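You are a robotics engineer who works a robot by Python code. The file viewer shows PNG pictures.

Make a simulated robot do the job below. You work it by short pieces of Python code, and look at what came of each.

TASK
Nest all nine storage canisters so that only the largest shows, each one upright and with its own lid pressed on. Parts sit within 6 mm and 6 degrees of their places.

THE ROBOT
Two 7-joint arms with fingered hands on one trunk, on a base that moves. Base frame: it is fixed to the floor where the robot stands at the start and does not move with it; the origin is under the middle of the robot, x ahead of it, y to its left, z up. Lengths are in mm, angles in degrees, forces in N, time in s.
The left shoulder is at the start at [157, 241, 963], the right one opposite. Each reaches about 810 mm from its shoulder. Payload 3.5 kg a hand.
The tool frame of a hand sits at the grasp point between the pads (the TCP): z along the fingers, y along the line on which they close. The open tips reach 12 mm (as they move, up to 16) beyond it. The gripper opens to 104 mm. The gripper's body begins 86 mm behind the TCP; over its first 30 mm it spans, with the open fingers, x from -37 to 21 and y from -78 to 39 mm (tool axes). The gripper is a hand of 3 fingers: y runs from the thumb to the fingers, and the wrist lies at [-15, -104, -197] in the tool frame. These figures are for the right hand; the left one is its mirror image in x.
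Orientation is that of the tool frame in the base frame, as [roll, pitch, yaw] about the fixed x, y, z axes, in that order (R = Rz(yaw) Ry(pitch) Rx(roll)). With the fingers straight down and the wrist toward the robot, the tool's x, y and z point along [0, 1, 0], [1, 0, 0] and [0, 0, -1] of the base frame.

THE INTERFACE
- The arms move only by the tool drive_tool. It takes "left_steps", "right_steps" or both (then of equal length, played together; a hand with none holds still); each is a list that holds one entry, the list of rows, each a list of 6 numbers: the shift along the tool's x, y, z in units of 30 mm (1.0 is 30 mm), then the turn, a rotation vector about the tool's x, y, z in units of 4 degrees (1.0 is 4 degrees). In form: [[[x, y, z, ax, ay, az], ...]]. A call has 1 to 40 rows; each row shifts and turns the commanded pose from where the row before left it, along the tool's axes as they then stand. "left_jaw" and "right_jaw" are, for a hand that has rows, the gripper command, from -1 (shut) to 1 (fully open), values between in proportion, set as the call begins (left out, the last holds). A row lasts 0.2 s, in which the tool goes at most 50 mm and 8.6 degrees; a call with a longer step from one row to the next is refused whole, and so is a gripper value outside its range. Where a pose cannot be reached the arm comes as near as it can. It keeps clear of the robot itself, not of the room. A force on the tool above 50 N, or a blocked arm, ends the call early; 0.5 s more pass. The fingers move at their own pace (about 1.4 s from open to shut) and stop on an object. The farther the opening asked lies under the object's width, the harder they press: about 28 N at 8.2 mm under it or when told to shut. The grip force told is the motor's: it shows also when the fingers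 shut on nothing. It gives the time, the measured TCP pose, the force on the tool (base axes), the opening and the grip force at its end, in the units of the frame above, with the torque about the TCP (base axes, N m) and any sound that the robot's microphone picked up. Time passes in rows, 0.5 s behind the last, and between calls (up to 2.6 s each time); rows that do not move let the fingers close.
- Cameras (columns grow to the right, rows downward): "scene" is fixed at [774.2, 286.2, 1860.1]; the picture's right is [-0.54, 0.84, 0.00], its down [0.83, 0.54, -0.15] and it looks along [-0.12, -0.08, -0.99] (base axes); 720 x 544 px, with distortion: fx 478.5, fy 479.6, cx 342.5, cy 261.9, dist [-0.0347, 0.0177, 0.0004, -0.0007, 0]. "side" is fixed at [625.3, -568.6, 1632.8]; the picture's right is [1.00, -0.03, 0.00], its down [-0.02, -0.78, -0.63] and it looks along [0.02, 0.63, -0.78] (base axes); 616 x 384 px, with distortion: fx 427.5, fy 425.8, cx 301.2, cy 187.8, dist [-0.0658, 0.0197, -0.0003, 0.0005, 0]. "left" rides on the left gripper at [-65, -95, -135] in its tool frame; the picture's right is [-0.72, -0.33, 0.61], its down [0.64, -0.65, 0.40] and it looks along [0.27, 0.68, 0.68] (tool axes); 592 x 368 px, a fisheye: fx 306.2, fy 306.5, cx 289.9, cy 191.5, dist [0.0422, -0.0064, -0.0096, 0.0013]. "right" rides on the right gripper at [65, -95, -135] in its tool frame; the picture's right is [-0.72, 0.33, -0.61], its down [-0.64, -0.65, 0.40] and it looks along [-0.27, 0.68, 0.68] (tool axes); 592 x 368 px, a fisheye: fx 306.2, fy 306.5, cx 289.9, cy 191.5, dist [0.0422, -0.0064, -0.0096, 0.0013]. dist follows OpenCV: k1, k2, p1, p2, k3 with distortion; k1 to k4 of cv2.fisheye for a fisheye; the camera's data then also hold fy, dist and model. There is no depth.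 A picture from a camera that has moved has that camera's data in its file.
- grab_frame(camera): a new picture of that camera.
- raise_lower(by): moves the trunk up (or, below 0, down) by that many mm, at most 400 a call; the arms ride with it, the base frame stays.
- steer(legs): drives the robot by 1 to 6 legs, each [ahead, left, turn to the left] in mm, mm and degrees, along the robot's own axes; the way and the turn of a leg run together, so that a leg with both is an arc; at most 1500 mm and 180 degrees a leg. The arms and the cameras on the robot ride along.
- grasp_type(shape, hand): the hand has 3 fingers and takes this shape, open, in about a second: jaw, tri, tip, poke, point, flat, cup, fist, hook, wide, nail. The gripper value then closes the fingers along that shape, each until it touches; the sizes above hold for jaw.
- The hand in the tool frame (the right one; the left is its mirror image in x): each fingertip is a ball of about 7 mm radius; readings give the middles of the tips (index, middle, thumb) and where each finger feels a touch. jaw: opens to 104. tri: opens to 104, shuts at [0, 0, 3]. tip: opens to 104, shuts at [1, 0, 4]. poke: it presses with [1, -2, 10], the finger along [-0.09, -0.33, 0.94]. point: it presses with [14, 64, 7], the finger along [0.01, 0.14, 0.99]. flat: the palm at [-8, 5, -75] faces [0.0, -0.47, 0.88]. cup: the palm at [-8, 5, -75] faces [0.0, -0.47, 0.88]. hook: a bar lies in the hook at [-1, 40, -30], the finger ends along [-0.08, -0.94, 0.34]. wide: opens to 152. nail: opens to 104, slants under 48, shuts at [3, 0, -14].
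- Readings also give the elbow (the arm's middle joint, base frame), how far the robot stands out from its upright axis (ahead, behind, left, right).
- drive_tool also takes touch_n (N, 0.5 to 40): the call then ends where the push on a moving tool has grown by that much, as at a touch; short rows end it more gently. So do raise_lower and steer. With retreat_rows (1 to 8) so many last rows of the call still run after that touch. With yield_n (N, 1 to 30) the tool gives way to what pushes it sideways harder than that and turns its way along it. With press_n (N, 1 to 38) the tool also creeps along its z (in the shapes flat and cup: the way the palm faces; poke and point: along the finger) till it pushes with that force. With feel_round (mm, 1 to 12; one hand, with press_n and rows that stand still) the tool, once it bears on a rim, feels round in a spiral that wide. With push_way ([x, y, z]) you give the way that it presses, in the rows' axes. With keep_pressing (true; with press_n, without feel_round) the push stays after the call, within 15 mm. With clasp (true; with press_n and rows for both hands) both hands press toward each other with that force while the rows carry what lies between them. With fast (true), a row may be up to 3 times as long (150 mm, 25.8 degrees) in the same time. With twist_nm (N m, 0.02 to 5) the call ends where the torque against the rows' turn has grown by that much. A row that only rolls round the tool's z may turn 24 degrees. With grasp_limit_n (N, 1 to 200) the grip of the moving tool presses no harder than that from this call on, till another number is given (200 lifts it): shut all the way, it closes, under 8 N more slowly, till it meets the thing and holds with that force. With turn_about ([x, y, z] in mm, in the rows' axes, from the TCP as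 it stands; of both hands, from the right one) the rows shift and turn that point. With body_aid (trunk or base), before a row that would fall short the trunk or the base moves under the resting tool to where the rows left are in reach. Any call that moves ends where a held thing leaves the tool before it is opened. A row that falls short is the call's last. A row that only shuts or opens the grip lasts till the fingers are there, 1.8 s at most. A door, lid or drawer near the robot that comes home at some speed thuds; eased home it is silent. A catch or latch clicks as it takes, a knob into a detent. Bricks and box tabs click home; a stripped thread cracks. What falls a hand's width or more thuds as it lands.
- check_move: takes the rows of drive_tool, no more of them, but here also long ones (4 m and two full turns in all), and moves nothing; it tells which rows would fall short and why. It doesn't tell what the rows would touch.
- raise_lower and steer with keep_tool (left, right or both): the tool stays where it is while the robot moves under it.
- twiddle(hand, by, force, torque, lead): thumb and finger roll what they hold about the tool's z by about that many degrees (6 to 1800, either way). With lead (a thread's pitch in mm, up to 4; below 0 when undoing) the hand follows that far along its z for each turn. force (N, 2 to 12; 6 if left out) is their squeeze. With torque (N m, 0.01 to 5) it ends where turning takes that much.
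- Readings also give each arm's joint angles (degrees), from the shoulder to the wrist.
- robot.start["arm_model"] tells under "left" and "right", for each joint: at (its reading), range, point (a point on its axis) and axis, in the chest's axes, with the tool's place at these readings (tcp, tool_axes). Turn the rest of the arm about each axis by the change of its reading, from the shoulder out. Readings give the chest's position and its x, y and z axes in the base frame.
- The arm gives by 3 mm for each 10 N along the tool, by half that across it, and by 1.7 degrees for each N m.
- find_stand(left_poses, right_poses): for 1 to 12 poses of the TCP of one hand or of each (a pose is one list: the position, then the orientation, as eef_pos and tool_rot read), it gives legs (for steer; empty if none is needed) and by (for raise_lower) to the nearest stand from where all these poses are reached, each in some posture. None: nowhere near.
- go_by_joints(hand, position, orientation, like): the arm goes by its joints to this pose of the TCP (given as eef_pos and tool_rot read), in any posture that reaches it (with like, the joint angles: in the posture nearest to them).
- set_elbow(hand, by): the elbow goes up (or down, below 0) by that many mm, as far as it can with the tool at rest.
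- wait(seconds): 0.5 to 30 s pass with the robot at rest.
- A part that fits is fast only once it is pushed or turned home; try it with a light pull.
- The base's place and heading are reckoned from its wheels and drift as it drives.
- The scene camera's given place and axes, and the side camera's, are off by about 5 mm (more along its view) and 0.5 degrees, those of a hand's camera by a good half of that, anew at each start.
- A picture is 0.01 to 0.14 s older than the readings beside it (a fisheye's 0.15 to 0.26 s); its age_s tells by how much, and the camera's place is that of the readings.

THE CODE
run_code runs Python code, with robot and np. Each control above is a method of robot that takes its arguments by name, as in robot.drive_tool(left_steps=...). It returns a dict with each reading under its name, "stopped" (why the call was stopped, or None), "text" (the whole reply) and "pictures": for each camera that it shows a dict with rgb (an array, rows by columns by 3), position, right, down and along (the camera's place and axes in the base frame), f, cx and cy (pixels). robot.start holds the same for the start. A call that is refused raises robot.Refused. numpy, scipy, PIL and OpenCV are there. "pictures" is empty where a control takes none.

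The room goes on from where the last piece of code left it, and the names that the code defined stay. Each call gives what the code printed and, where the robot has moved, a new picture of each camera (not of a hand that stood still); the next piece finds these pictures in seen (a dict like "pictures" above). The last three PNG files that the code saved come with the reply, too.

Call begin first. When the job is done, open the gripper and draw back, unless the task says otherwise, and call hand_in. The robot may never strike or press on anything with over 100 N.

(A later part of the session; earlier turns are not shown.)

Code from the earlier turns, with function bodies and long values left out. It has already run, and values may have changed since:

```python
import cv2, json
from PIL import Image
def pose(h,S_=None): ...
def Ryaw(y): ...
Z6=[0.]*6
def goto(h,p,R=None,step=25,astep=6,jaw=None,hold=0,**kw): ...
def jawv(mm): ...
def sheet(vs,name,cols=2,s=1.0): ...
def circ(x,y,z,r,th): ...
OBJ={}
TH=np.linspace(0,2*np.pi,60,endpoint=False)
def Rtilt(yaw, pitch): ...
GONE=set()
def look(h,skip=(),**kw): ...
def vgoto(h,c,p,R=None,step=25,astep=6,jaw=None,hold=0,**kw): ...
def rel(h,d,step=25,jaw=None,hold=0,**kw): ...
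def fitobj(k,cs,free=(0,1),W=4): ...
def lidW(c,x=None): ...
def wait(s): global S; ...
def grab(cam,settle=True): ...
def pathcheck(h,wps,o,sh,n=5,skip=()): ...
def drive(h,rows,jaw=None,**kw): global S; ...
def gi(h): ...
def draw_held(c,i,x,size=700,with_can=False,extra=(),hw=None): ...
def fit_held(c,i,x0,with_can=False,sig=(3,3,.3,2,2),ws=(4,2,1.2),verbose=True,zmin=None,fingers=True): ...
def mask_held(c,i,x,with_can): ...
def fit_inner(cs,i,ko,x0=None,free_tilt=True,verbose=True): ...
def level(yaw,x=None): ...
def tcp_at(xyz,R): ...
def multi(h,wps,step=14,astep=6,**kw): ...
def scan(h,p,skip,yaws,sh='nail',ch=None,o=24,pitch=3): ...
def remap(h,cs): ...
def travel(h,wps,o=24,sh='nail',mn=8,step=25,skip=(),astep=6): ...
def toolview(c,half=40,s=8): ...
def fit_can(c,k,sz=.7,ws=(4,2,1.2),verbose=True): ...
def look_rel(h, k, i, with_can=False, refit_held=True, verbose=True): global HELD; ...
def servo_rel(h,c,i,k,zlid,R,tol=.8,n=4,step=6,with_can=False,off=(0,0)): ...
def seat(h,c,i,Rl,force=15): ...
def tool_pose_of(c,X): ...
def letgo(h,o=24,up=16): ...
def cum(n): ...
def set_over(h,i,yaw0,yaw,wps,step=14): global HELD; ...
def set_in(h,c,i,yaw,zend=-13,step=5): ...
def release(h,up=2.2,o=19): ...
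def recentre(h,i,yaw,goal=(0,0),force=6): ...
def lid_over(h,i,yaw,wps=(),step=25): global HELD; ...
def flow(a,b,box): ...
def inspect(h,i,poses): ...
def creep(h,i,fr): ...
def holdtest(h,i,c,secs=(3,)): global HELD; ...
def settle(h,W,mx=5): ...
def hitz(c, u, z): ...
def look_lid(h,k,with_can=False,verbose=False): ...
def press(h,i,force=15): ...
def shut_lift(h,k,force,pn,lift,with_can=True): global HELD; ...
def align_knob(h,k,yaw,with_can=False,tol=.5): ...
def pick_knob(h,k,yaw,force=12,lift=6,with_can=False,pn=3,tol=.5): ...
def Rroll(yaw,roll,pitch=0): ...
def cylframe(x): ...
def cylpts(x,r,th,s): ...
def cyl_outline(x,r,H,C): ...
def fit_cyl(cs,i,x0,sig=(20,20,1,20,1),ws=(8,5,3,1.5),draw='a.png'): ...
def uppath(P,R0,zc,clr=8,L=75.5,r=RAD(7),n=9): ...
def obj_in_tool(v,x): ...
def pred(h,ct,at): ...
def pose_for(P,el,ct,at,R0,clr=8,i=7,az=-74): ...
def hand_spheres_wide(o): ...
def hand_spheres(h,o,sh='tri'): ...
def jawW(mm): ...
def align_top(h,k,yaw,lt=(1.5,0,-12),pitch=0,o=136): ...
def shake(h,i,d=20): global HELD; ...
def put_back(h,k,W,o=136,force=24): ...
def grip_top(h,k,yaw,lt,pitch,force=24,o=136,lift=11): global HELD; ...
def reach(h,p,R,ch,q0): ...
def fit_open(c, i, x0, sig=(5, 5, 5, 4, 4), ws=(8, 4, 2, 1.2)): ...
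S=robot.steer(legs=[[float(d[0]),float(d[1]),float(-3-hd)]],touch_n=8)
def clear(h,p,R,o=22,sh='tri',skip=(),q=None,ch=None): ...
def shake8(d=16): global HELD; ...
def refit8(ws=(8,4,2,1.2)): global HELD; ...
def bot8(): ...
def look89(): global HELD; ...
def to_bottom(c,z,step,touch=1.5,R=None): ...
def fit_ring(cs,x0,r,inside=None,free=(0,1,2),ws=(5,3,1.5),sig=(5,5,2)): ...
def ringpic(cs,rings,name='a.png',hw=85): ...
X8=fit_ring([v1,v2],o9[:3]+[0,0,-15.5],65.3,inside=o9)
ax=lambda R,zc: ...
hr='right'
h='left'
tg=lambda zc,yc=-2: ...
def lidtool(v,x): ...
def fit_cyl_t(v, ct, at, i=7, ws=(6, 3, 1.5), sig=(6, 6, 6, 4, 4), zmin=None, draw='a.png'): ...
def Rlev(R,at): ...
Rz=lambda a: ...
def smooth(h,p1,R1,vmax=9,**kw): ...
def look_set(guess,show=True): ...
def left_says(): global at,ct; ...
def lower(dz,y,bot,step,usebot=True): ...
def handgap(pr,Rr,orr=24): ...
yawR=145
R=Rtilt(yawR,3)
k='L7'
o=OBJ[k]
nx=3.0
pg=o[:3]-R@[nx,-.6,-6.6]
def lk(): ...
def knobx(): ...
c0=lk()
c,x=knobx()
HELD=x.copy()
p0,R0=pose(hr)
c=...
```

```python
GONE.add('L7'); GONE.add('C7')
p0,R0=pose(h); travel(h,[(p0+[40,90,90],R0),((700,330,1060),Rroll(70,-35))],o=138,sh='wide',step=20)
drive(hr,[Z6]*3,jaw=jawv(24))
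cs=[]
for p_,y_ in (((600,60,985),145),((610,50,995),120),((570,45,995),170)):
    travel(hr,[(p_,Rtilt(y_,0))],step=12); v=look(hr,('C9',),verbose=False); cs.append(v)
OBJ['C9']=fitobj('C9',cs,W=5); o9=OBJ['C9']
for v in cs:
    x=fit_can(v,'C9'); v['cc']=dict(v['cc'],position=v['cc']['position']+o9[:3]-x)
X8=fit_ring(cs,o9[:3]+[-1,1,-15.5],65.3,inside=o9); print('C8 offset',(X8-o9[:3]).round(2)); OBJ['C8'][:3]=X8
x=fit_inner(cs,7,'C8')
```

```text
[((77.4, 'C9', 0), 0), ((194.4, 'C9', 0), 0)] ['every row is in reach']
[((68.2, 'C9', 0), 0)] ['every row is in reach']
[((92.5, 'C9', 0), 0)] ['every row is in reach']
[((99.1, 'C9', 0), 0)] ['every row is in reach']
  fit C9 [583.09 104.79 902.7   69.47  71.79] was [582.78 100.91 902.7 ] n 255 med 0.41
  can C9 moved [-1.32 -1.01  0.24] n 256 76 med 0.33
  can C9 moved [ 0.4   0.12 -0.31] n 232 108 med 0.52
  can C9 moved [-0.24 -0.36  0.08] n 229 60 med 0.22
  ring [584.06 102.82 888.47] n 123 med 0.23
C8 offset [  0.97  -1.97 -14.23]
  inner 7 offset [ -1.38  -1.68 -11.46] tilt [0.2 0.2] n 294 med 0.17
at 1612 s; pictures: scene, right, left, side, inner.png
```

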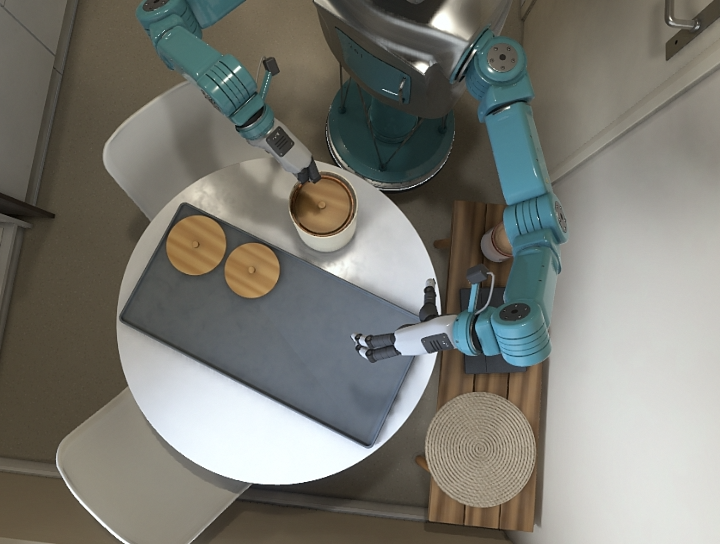

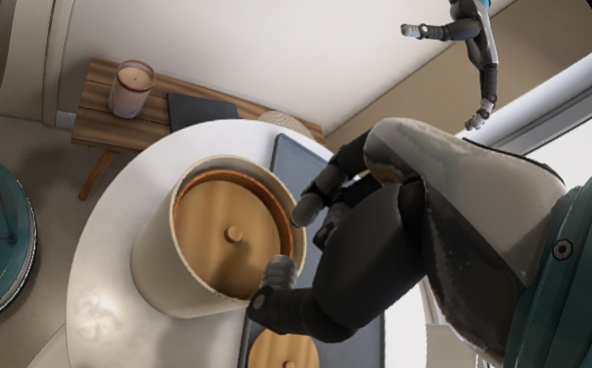

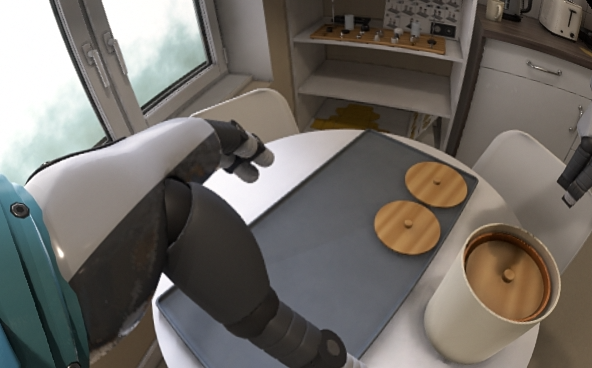

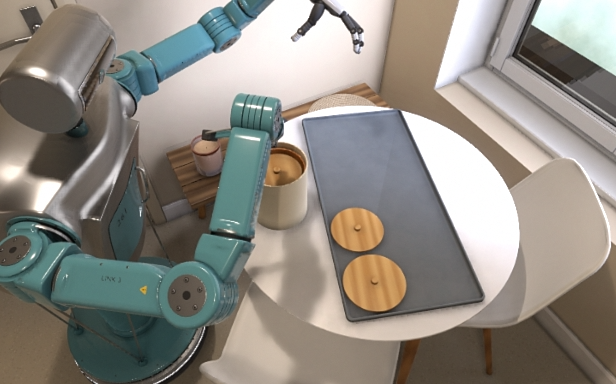

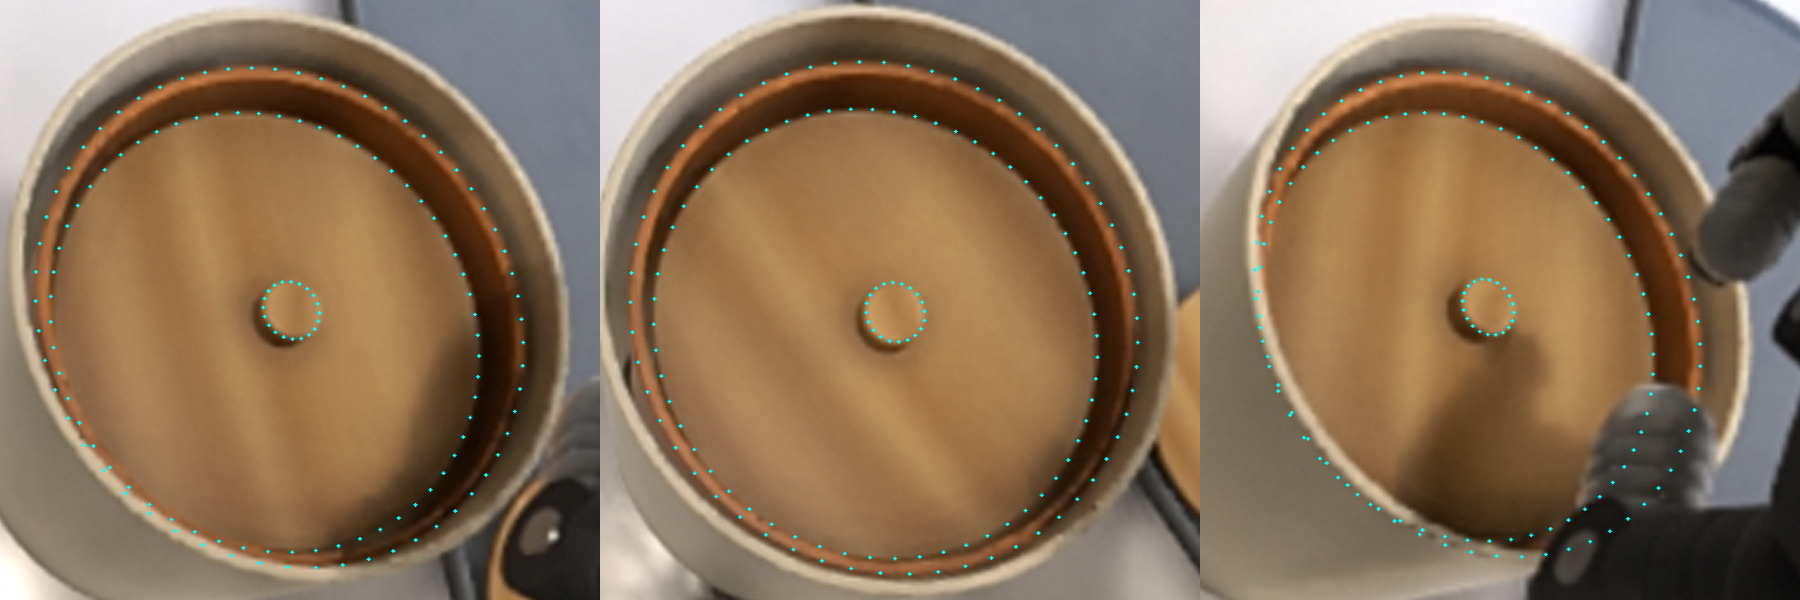

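```python
X7=x[:3].copy(); R=Rtilt(145,3)
def look9(mask=None):
    c=look(hr,('C9',),verbose=False)
    if mask: mask_held(c,*mask)
    x=fit_can(c,'C9'); d=OBJ['C9'][:3]-x; c['vis']=(c['vis'][0]+d,c['vis'][1]); c['cc']=dict(c['cc'],position=c['cc']['position']+d); return c
drive(hr,[Z6]*4,jaw=-1,grasp_limit_n=8); gi(hr)
pk=X7+[0,0,8.5]-R@[3,-2,-7]
goto(hr,pk+[0,0,50],R,step=8); c=look9()
vgoto(hr,c,pk+[0,0,8],R,step=4,touch_n=1.5); assert not S['stopped']; c=look9()
vgoto(hr,c,pk+[0,0,-4],R,step=1,touch_n=1.5); gi(hr)
drive(hr,[Z6]*10,press_n=15); gi(hr); a=grab(hr,False)
rel(hr,(0,0,14),step=2); rel(hr,(0,0,90),step=12); drive(hr,[Z6]*3,jaw=jawv(24))
Image.fromarray(cv2.resize(a['rgb'][80:368,100:388],(800,800),interpolation=cv2.INTER_CUBIC)).save('a.png')
```

```text
t 1614.2 z 995.1 open 0.4 grip 7.9 tips [[4.0, 3.4, -13.0], [-7.9, -3.9, -51.9], [1.6, -7.0, -15.9]] touch None F [-0.08, -0.01, 0.1]
  can C9 moved [-1.21 -0.51 -0.  ] n 145 39 med 0.26
  can C9 moved [0.17 0.08 0.13] n 143 48 med 0.44
   !! stopped in row 11 (right hand): the force on the tool changed by as much as was asked []
   t 1623.4 z 879.6 open 0.4 grip 8.2 tips [[4.0, 3.4, -13.0], [-7.8, -1.9, -58.5], [2.0, -7.0, -15.9]] touch None F [0.0, 0.5, 0.0]
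   t 1625.6 z 877.9 open 0.4 grip 7.7 tips [[4.3, 2.7, -15.6], [-7.8, -1.9, -58.5], [1.6, -8.1, -17.0]] touch [None, None, [2.5, -5.2, -11.2]] F [0.18, -2.05, 13.21]
at 1631 s; pictures: scene, right, side, a.png
```

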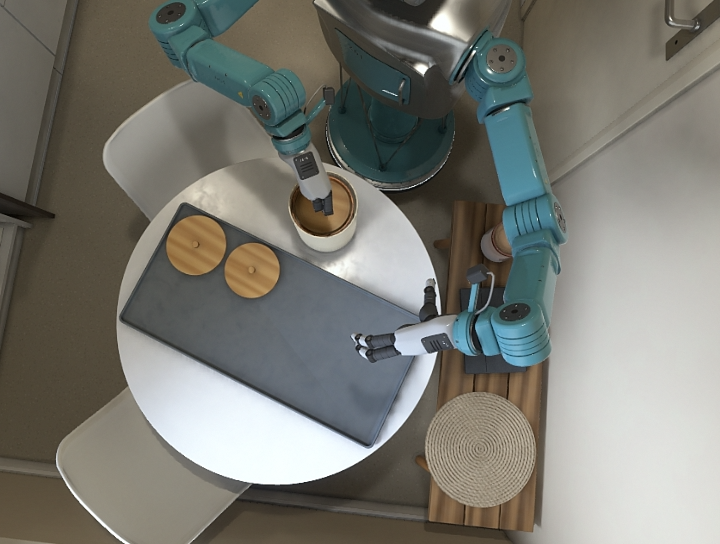

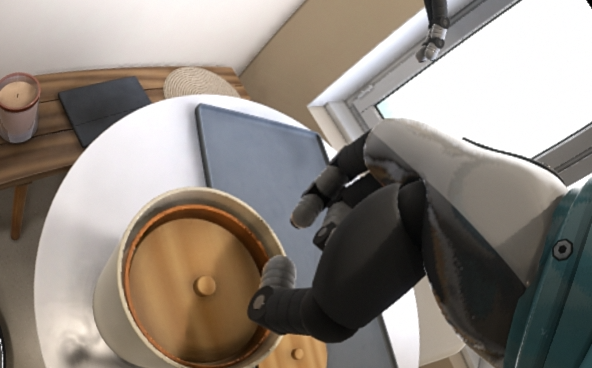

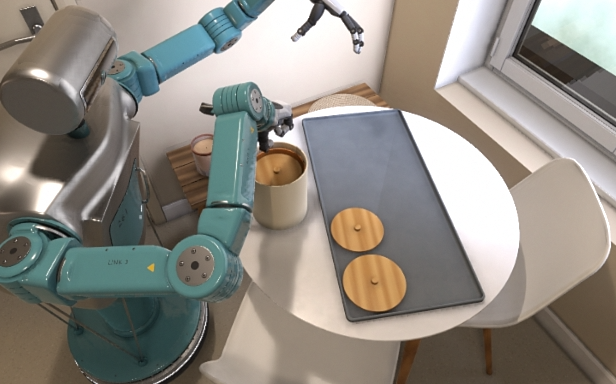

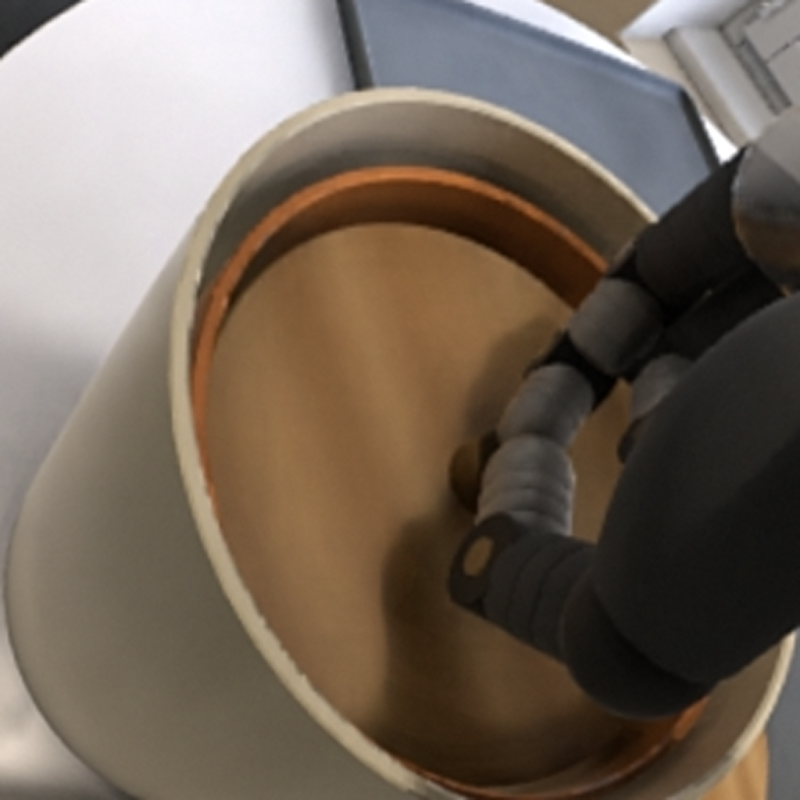

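```python
print(OBJ['L8'],OBJ['L9'],OBJ['C9'],X8,o9,GONE,HELD)
print(pose(hr))
```

```text
[775.80874831  24.07421432 744.38199644  65.18243481] [ 798.40846015 -122.1064387   744.63479295   71.7375026 ] [583.0874749  104.78566706 902.7         69.4722257   71.794186  ] [584.05601227 102.81755899 888.46662538] [583.0874749  104.78566706 902.7         69.4722257   71.794186  ] {'L1', 'C3', 'C5', 'C8', 'L7', 'C6', 'L3', 'C4', 'C2', 'C1', 'L2', 'L5', 'L6', 'C7', 'L4'} [ 3.43522984 -1.17629129 -6.58320109  3.14804549  0.02190154]
(array([585.2, 103.8, 974.2]), array([[-0.81714365,  0.57551168,  0.03259687],
       [ 0.57643144,  0.81600355,  0.04318563],
       [-0.00174533,  0.05407873, -0.99853515]]))
at 1631 s; pictures: none, as the robot has not moved
```

```python
from PIL import Image
a=robot.grab_frame(camera='scene')['pictures']['scene']['rgb']; b=robot.grab_frame(camera='side')['pictures']['side']['rgb']
Image.fromarray(cv2.resize(a,None,fx=1.6,fy=1.6,interpolation=cv2.INTER_CUBIC)).save('a.png')
Image.fromarray(cv2.resize(b,None,fx=1.8,fy=1.8,interpolation=cv2.INTER_CUBIC)).save('b.png')
```

```text
at 1631 s; pictures: a.png, b.png
```

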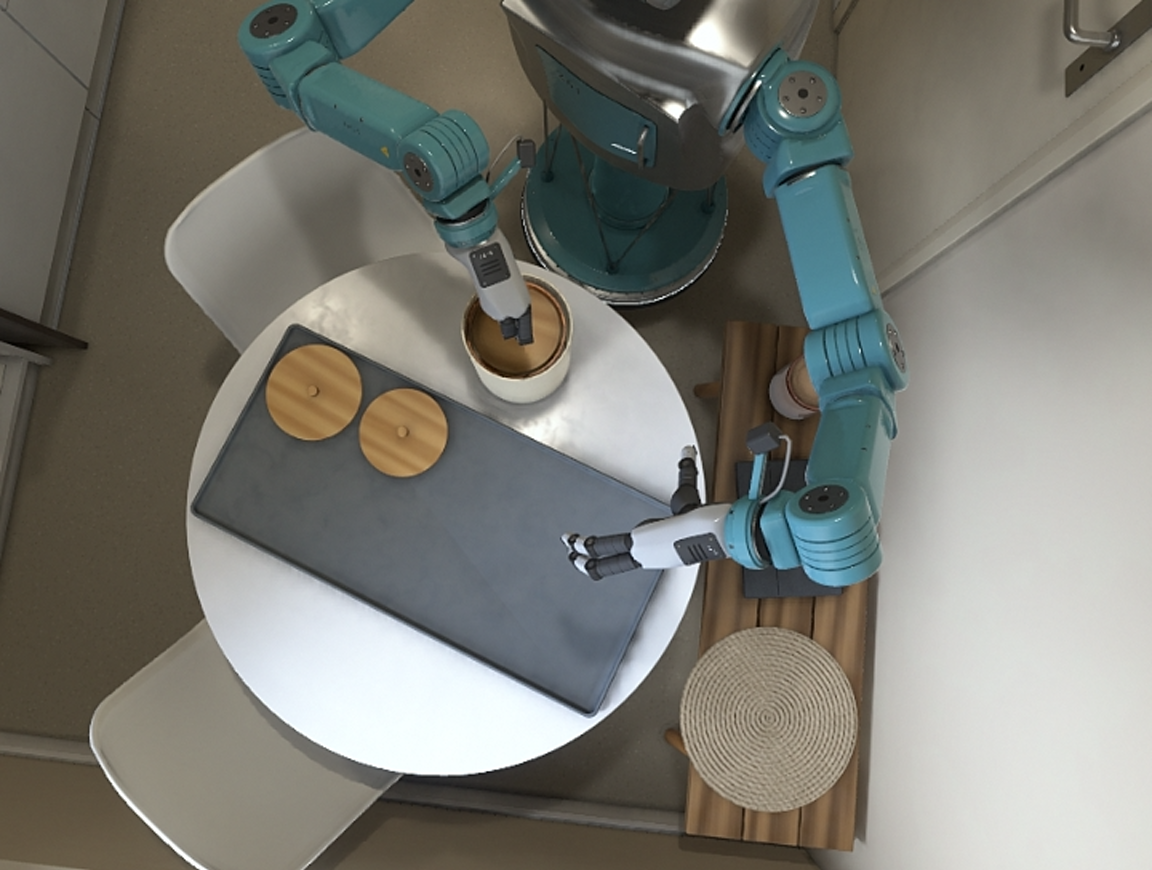

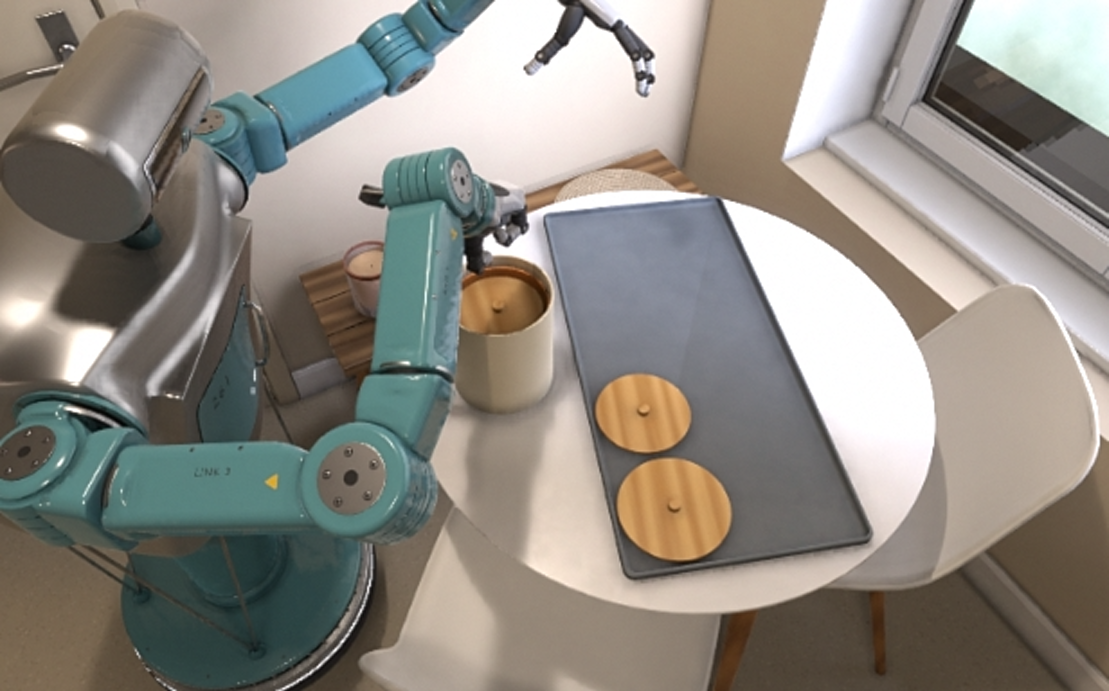

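```python
R=Rtilt(146,3)
L=OBJ['L8'][:3]
print(pathcheck(hr,[((585,104,1000),R),((776,24,960),R),((776,24,900),R),((776,24,830),R)],24,'nail',n=4))
print(pathcheck(hr,[((585,104,1000),R),((720,-20,980),R),((776,24,900),R),((776,24,830),R),(L+[0,0,7],R)],24,'nail',n=4,skip=('L8',)))
print(S['right_joint angles'],S['right_elbow'] if 'right_elbow' in S else [k for k in S])
```

```text
[((84.4, 'C9', 0), 0), ((88.5, 'C9', 0), 0), ((124.9, 'C9', 0), 0), ((77.2, 'C9', 0), 0)] ['every row is in reach']
(77.2, True)
[((84.4, 'C9', 0), 0), ((96.7, 'C9', 0), 0), ((122.2, 'C9', 0), 0), ((77.2, 'C9', 0), 0), ((58.9, 'C9', 0), 0)] ['every row is in reach']
(58.9, True)
[114.2, 8.4, -69.4, 95.5, 77.8, -76.2, 30.8] [487.9, -258.3, 1063.2]
at 1631 s; pictures: scene, side
```

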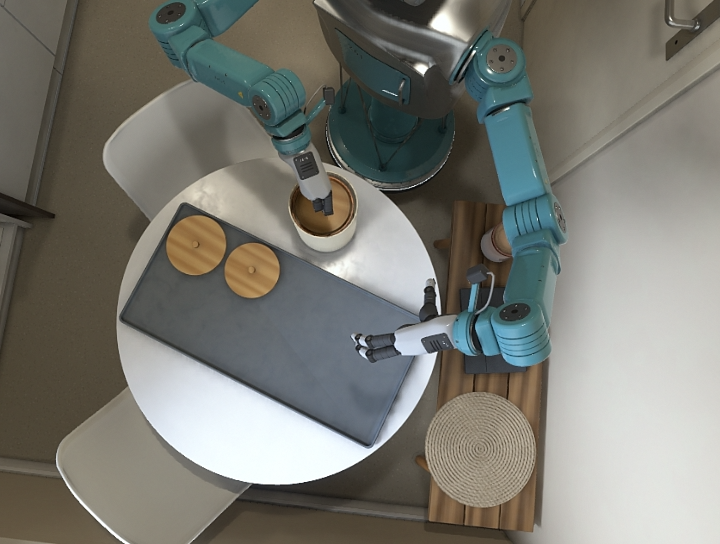

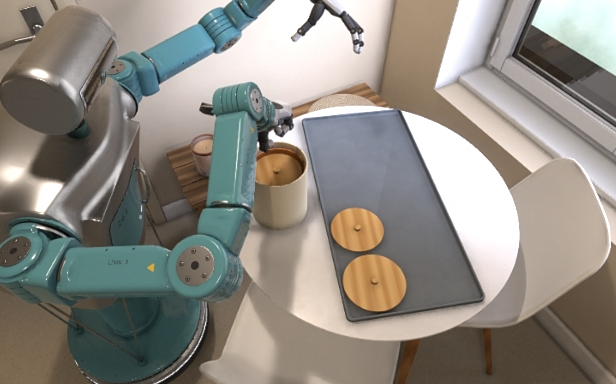

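```python
cs=[]
for y,p in ((145,(585,104,960)),(175,(585,104,960)),(120,(585,104,960))):
    R=Rtilt(y,3); travel(hr,[(p,R)]); cs.append(look9())
    print(y,cs[-1]['vis'][0].round(1),pose(hr)[0])
for c in cs: fit_ring([c],o9[:3]+[0,0,-15.5],65.3,inside=o9,sig=(5,5,.3))
X8n=fit_ring(cs,o9[:3]+[0,0,-15.5],65.3,inside=o9)
X8i=fit_ring(cs,X8n,63.0,inside=o9,ws=(2,1.2))
X9o=fit_ring(cs,o9[:3],71.8,ws=(2,1.2))
X9i=fit_ring(cs,o9[:3],69.4,ws=(2,1.2))
ringpic(cs,[(*X8n,65.3),(*o9[:3],71.8)],'a.png')
x7=fit_inner(cs,7,'C9',x0=np.r_[X8n[:2],X8n[2]-11.5,0,0])
```

```text
[((63.8, 'C9', 0), 0)] ['every row is in reach']
  can C9 moved [0.19 0.92 0.14] n 146 66 med 0.3
145 [587.3 101.2 959.8] [586.3 102.2 959.7]
[((63.6, 'C9', 0), 0)] ['every row is in reach']
  can C9 moved [ 0.86 -0.35  0.  ] n 144 59 med 0.28
175 [584.4 104.8 958.3] [584.8 104.7 959.4]
[((63.3, 'C9', 0), 0)] ['every row is in reach']
  can C9 moved [-0.1   0.21 -0.01] n 144 80 med 0.43
120 [584.6 102.1 960.2] [584.7 103.7 960.3]
  ring [584.92 103.14 887.15] n 35 med 0.12
  ring [583.97 104.03 887.17] n 30 med 0.09
  ring [584.75 102.71 887.23] n 34 med 0.09
  ring [583.94 102.33 888.62] n 91 med 0.29
  ring [584.71 102.28 890.74] n 102 med 0.34
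  ring [583.01 104.63 903.55] n 123 med 0.28
  ring [583.87 104.56 901.93] n 117 med 0.25
  inner 7 offset [ -1.52  -4.81 -25.75] tilt [ 2.3 -0.4] n 141 med 0.24
at 1637 s; pictures: scene, right, side, inner.png
```

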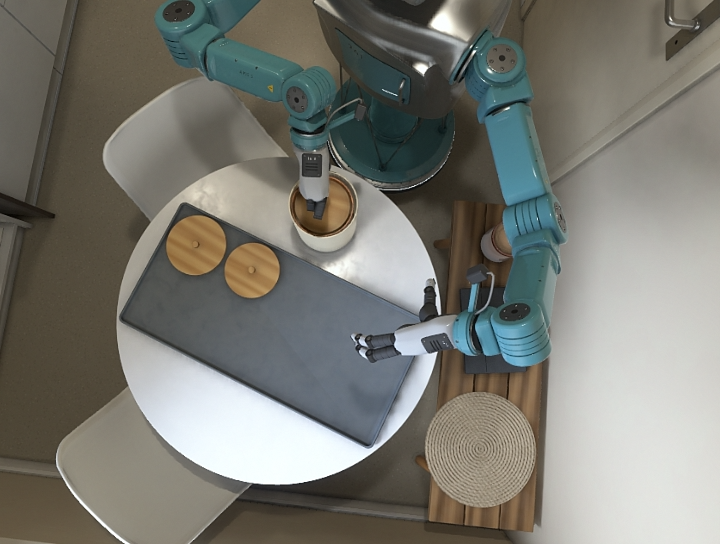

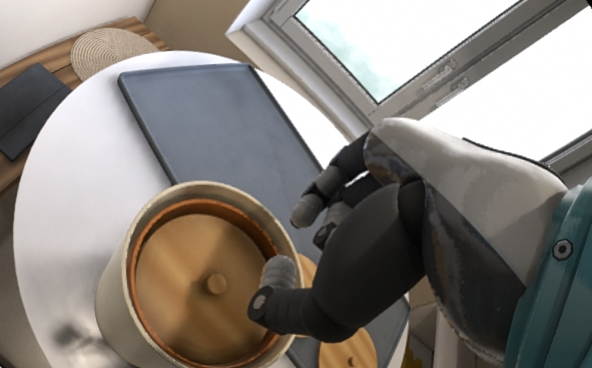

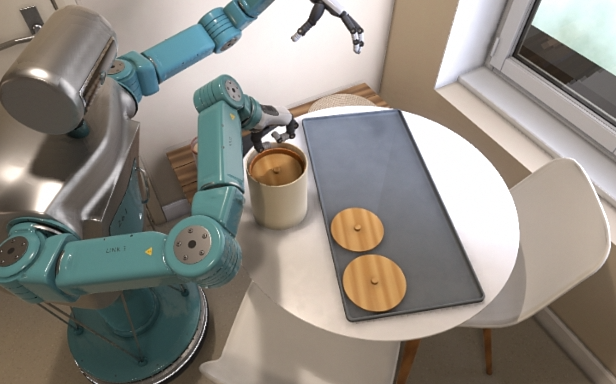

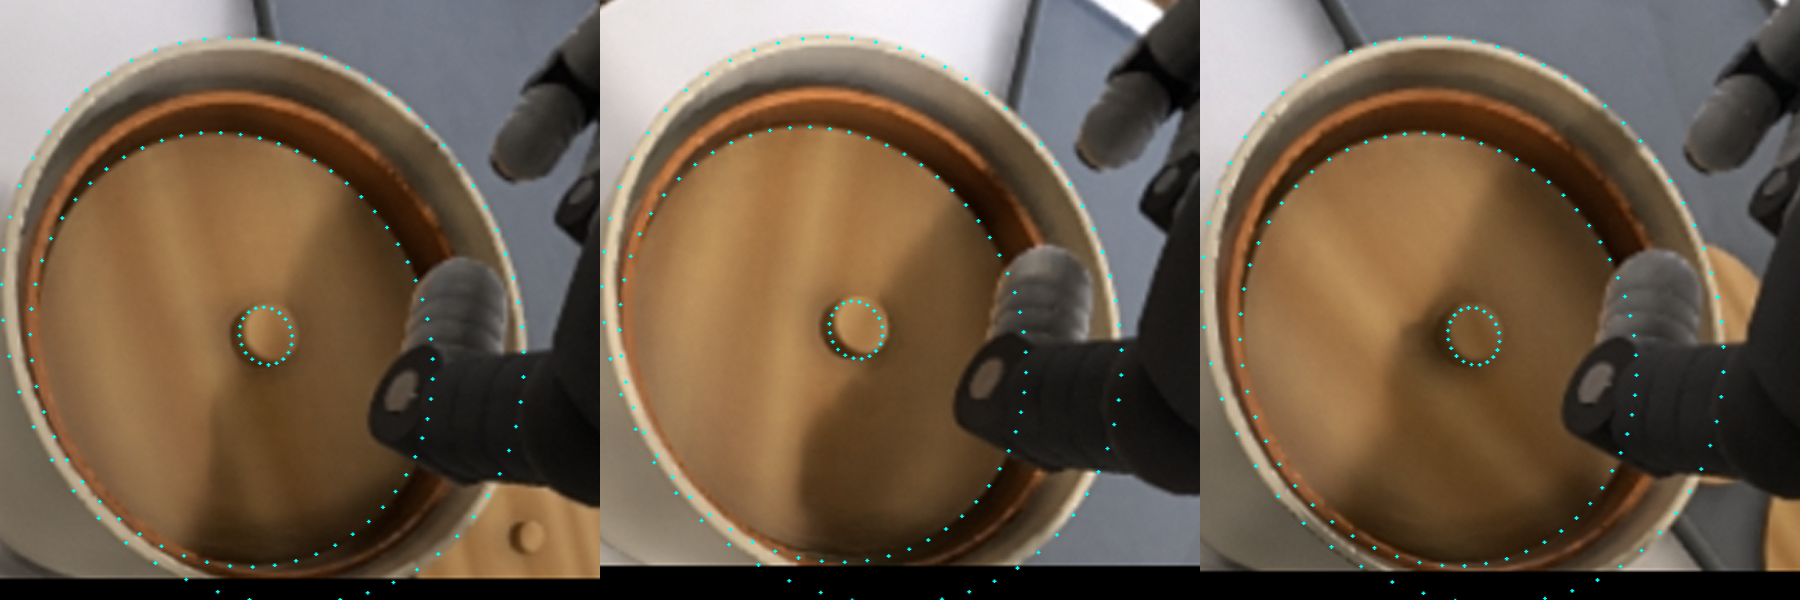

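```python
X8=np.array([584.4,103.1,887.2])
R=Rtilt(146,3); L=OBJ['L8'][:3].copy()
travel(hr,[((585,104,1000),R),((720,-20,980),R),((776,24,900),R),((776,24,830),R)])
c=look(hr); c=look_lid(hr,'L8',verbose=True); print(c['shift'])
vgoto(hr,c,L+[0,0,45],R,step=8,touch_n=2)
c=look_lid(hr,'L8',verbose=True); print(c['shift'],c['vis'][0]-L); gi(hr)
```

```text
[((74.1, 'C9', 0), 0), ((96.7, 'C9', 0), 0), ((122.2, 'C9', 0), 0), ((77.2, 'C9', 0), 0)] ['every row is in reach']
  loc ['L8'] med 0.08 dv [-0.44 -0.75 -0.83 -0.06  0.04 -0.03] tcp [774.8  23.6 829.2] [176.4  -0.3 145.9] read [775.6  23.7 829.4]
  held [-1.16 -3.86 84.15  3.53 -0.24] bottom  n 80 of 80 med 0.35
[-1.50643018  0.22252707 -0.00056298]
  held [-0.05 -2.15 45.74  2.88 -0.04] bottom  n 85 of 85 med 0.29
[-2.38001402  0.36612203  0.00084668] [-0.0894479  -0.11474318 45.79141465]
   t 1646.2 z 791.2 open 23.9 grip 0.0 tips [[2.3, 20.5, -13.7], [-9.3, -3.9, -46.6], [4.2, -19.8, -15.3]] touch None F [-0.16, 0.52, 0.02]
at 1646 s; pictures: scene, right, side
```

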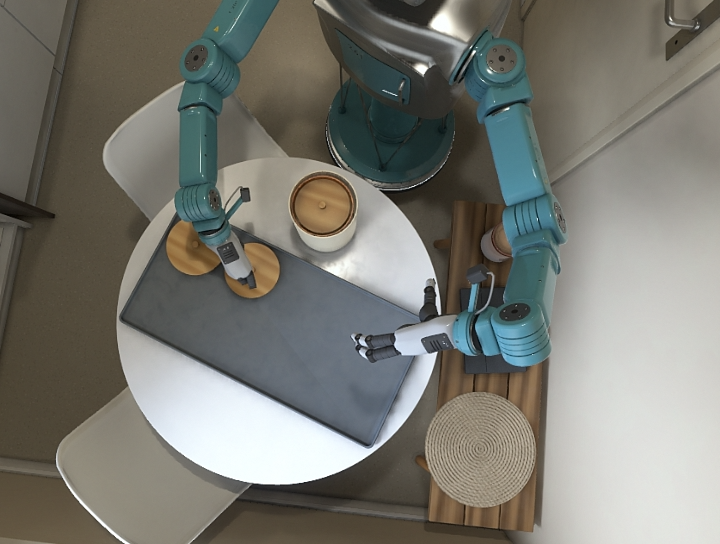

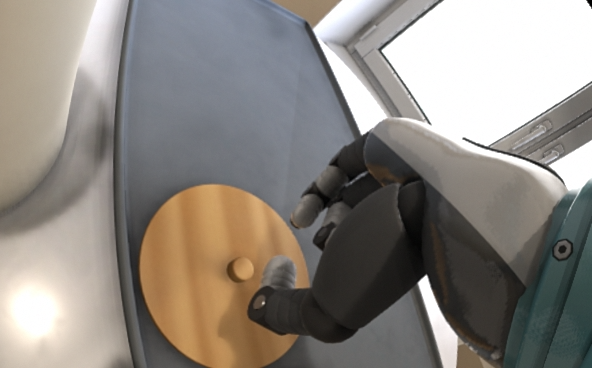

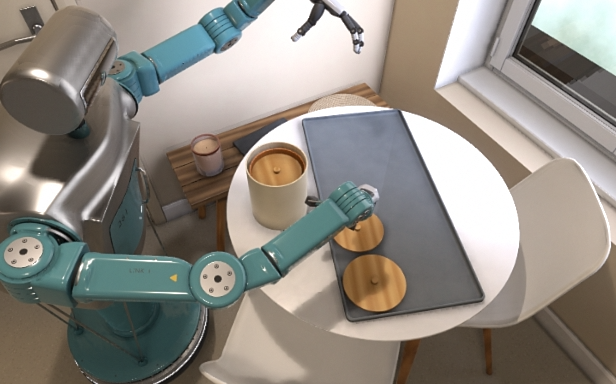

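```python
c=pick_knob(hr,'L8',146,force=12,tol=.6)
sheet([draw_held(c,8,HELD,800,False)],'a.png',1)
```

```text
shift [-2.35  0.22 -0.01]
  pre [-0.18  0.04 -2.92] shift [-2.26 -0.95 -0.11]
   !! stopped in row 7 (right hand): the force on the tool changed by as much as was asked []
  touch: lid in tool [ 3.44 -1.32 -5.75  2.83 -0.08] [None, None, [1.2, -19.6, -7.0]]
   t 1656.6 z 738.0 open 9.3 grip 12.0 tips [[3.1, 11.4, -13.0], [-8.5, -2.6, -58.2], [1.8, -13.8, -14.3]] touch [[4.4, 6.6, -10.6], None, [3.8, -8.7, -9.7]] F [-1.07, -1.1, 3.44]
  shut: lid in tool [ 4.31 -0.66 -6.35  2.83 -0.12]
   t 1658.7 z 742.9 open 8.9 grip 12.2 tips [[4.2, 10.6, -13.0], [-8.5, -2.6, -58.2], [2.8, -14.4, -15.3]] touch [[4.3, 5.7, -10.4], None, [4.0, -9.3, -11.0]] F [-0.39, -0.25, -0.38]
  held [ 4.41 -0.3  -6.34  3.49 -0.78] bottom  n 69 of 73 med 0.25
at 1659 s; pictures: scene, right, side, a.png
```

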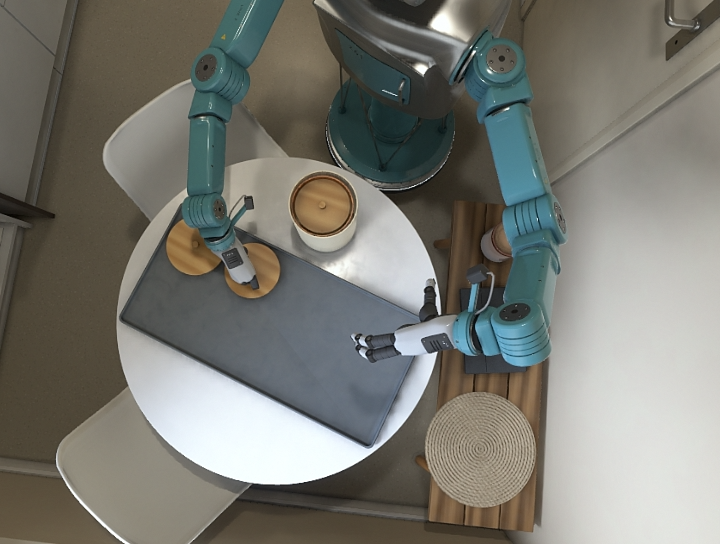

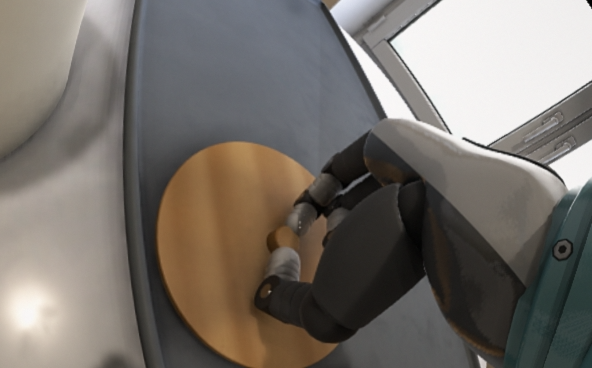

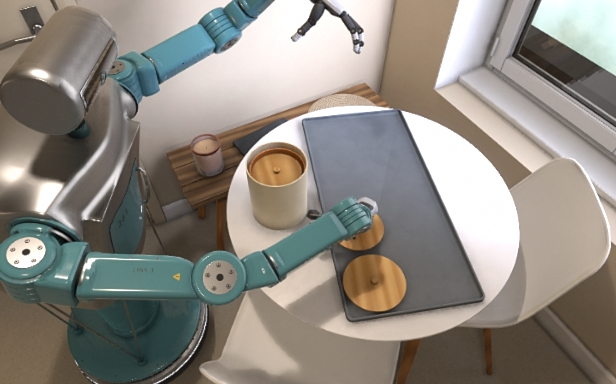

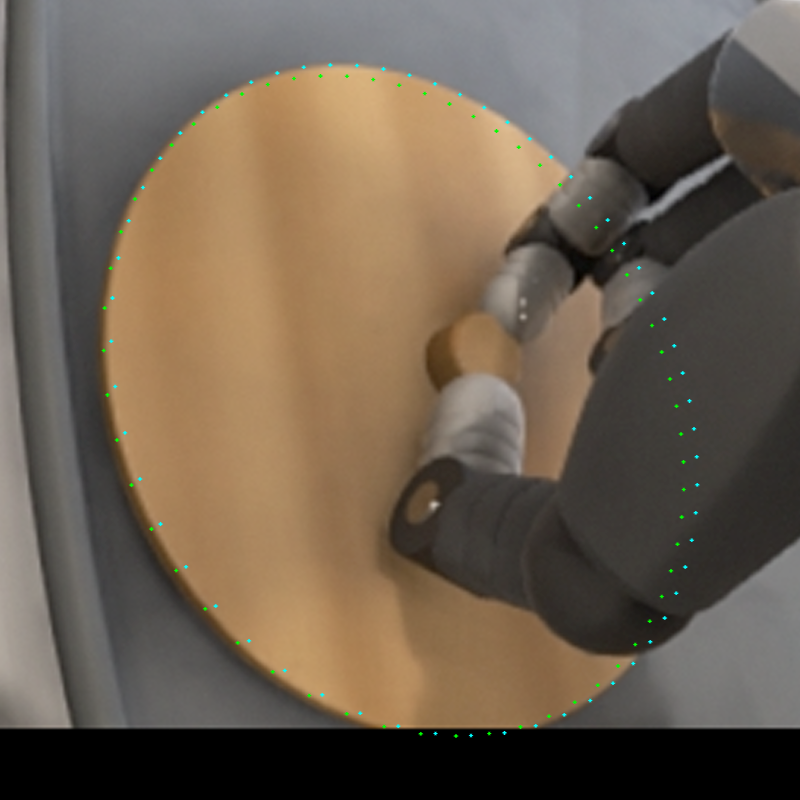

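```python
rel(hr,(0,0,20),step=4); c=look(hr,verbose=False); gi(hr); HELD=fit_held(c,8,HELD,False)
wait(1.0); c=look(hr,verbose=False); gi(hr); HELD=fit_held(c,8,HELD,False)
Rl=level(146); p0=lidW(c)
W=[(tcp_at((p0[0],p0[1],935),Rl),Rl),(tcp_at((X8[0],X8[1],935),Rl),Rl)]
print(pathcheck(hr,W,12,'nail',n=4))
```

```text
t 1660.4 z 764.3 open 8.9 grip 12.6 tips [[4.2, 10.6, -13.0], [-8.5, -2.6, -58.2], [2.8, -14.4, -15.3]] touch [[4.4, 5.8, -9.8], None, [3.8, -8.7, -10.4]] F [-0.14, 0.06, -0.37]
  held [ 4.68 -1.08 -6.11  2.39 -1.33] bottom  n 67 of 71 med 0.11
   t 1661.9 z 764.2 open 8.9 grip 11.8 tips [[4.2, 10.6, -13.0], [-8.5, -2.6, -58.2], [2.8, -14.4, -15.3]] touch [[4.0, 5.6, -9.9], None, [4.0, -10.0, -11.1]] F [0.14, -0.21, -0.37]
  held [ 4.67 -1.01 -5.96  2.28 -1.38] bottom  n 67 of 71 med 0.1
[((68.7, 'C9', 0), 0), ((33.3, 'C9', 0), 0)] ['every row is in reach']
(33.3, True)
at 1662 s; pictures: scene, right, side
```

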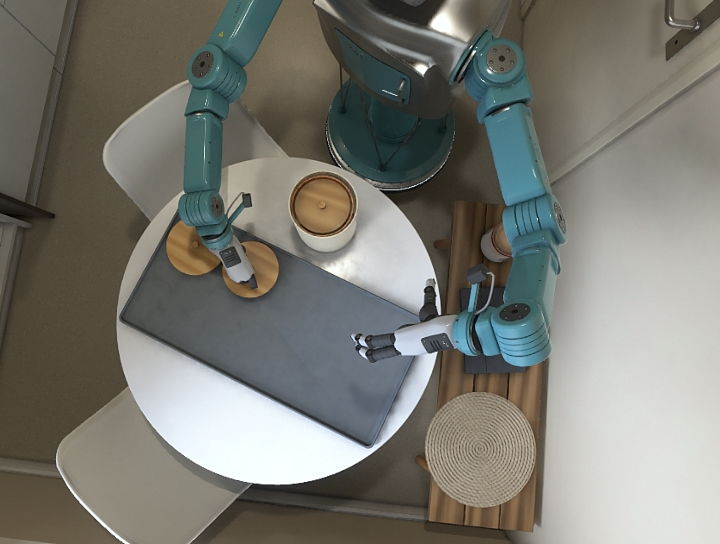

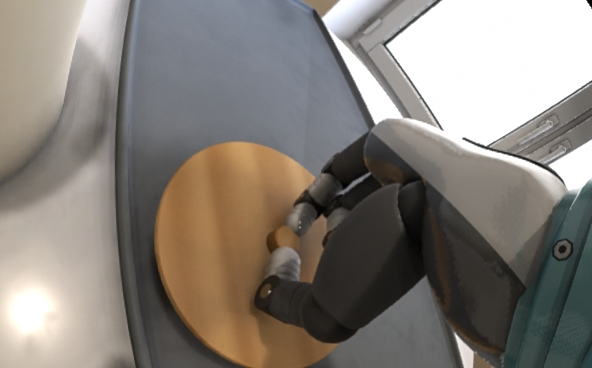

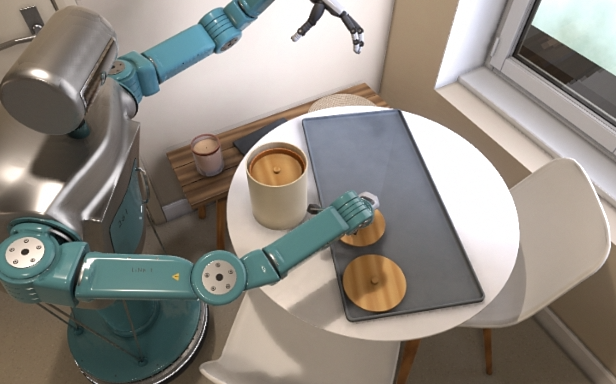

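```python
multi(hr,W,step=16,astep=6); assert not S['stopped']; gi(hr)
def look8(refit=True,verbose=True):
    global HELD
    c=look(hr,('C9',),verbose=False)
    if refit: HELD=fit_held(c,8,HELD,False,ws=(2,1.2),verbose=verbose)
    mask_held(c,8,HELD,False); x=fit_can(c,'C9',verbose=verbose); d=OBJ['C9'][:3]-x
    c['vis']=(c['vis'][0]+d,c['vis'][1]); c['cc']=dict(c['cc'],position=c['cc']['position']+d); return c
c=look8(); print('lid-X8',(lidW(c)-X8).round(2),'tcp',c['vis'][0].round(1),pose(hr)[0])
n=c['vis'][1]@cv2.Rodrigues(np.radians([HELD[3],HELD[4],0.]))[0][:,2]; print('tilt',np.degrees(n[:2]).round(1))
sheet([draw_held(c,8,HELD,900,False,[circ(*o9[:3],o9[4],TH),circ(*X8,65.3,TH)],hw=150)],'a.png',1)
```

```text
t 1667.1 z 930.3 open 8.8 grip 11.9 tips [[4.2, 10.6, -13.0], [-8.5, -2.6, -58.2], [2.2, -14.7, -15.1]] touch [[4.0, 5.8, -10.5], None, [4.3, -9.4, -10.6]] F [-0.5, 0.8, -0.3]
  held [ 4.37 -0.05 -6.01  3.2  -1.47] bottom  n 70 of 73 med 0.2
  can C9 moved [0.53 0.1  0.04] n 145 26 med 0.18
lid-X8 [ 0.91  0.06 48.47] tcp [589.  101.  929.6] [588.9 101.5 930.3]
tilt [-0.3 -0.9]
at 1668 s; pictures: scene, right, side, a.png
```

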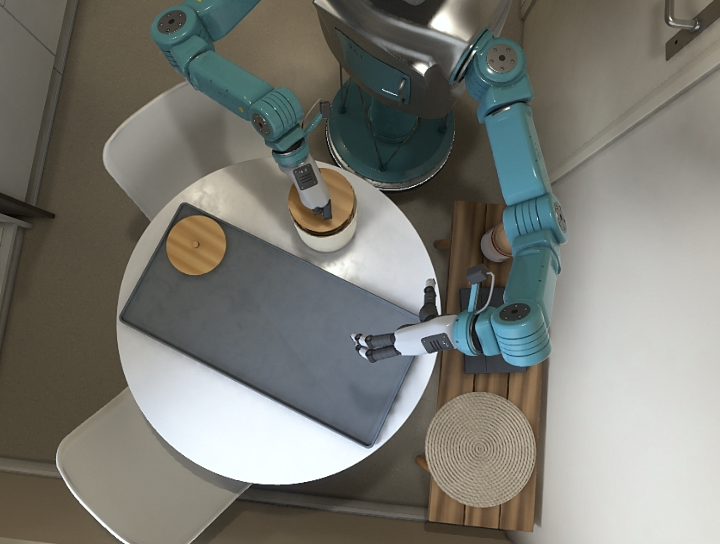

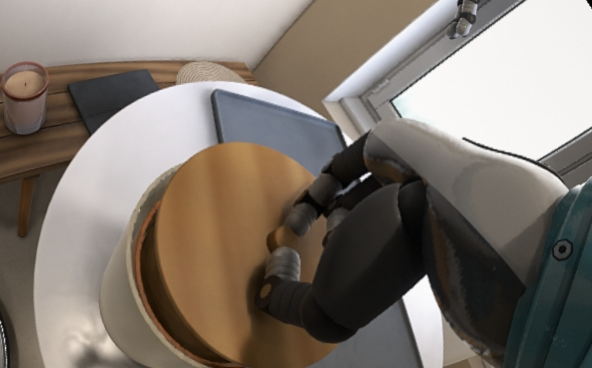

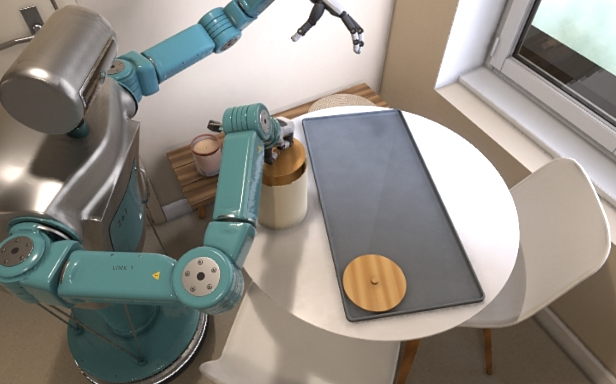

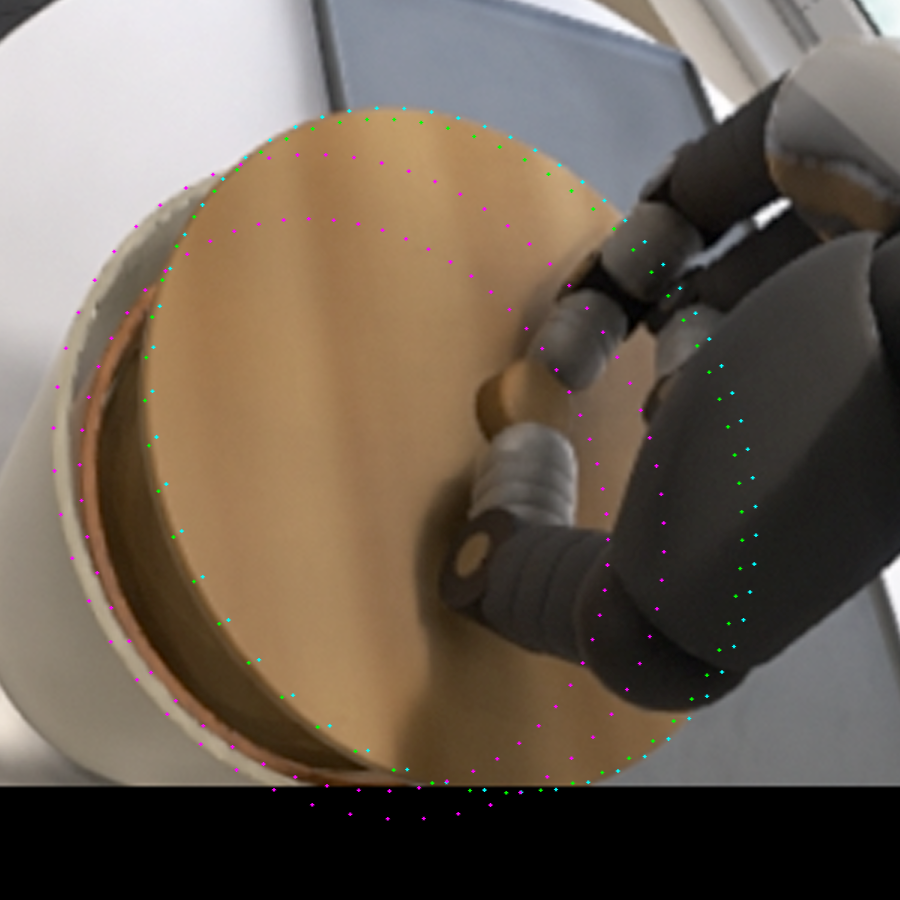

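```python
Rl=level(146)
def step8(z,step=4,tn=2,refit=False,off=(0,0)):
    global c
    vgoto(hr,c,tcp_at((X8[0]+off[0],X8[1]+off[1],z),Rl),Rl,step=step,touch_n=tn); stp=S['stopped']
    c=look8(refit,verbose=refit); e=lidW(c)-X8
    n=c['vis'][1]@cv2.Rodrigues(np.radians([HELD[3],HELD[4],0.]))[0][:,2]
    print('  lid-X8',e.round(2),'tilt',np.degrees(n[:2]).round(1),'F',S[hr+'_contact_force']); return e,stp
e,stp=step8(915,refit=True); a=c
if np.hypot(*e[:2])>1.2 and not stp: e,stp=step8(913)
if not stp: e,stp=step8(899.5,step=2,refit=True)
gi(hr)
sheet([draw_held(v,8,HELD,800,False,[circ(*o9[:3],o9[4],TH),circ(*X8,65.3,TH)],hw=135) for v in (a,c)],'a.png',2)
```

```text
held [ 4.47 -0.18 -6.07  3.24 -1.35] bottom  n 69 of 73 med 0.24
  can C9 moved [0.25 0.17 0.06] n 143 29 med 0.3
  lid-X8 [-0.07 -0.89 26.67] tilt [-0.4 -0.1] F [0.4, -0.4, -0.2]
  held [ 4.2   0.09 -6.12  3.21 -1.25] bottom  n 70 of 73 med 0.19
  can C9 moved [-0.73 -0.17  0.1 ] n 142 44 med 0.34
  lid-X8 [ 1.09  0.5  12.28] tilt [-0.1  0.2] F [-0.3, 1.0, -0.3]
   t 1672.3 z 894.3 open 8.8 grip 11.6 tips [[4.2, 10.6, -13.0], [-8.5, -2.6, -58.2], [2.2, -14.7, -15.1]] touch [[4.5, 5.8, -10.4], None, [3.6, -9.5, -10.8]] F [0.07, -0.14, -0.78]
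at 1672 s; pictures: scene, right, side, a.png
```

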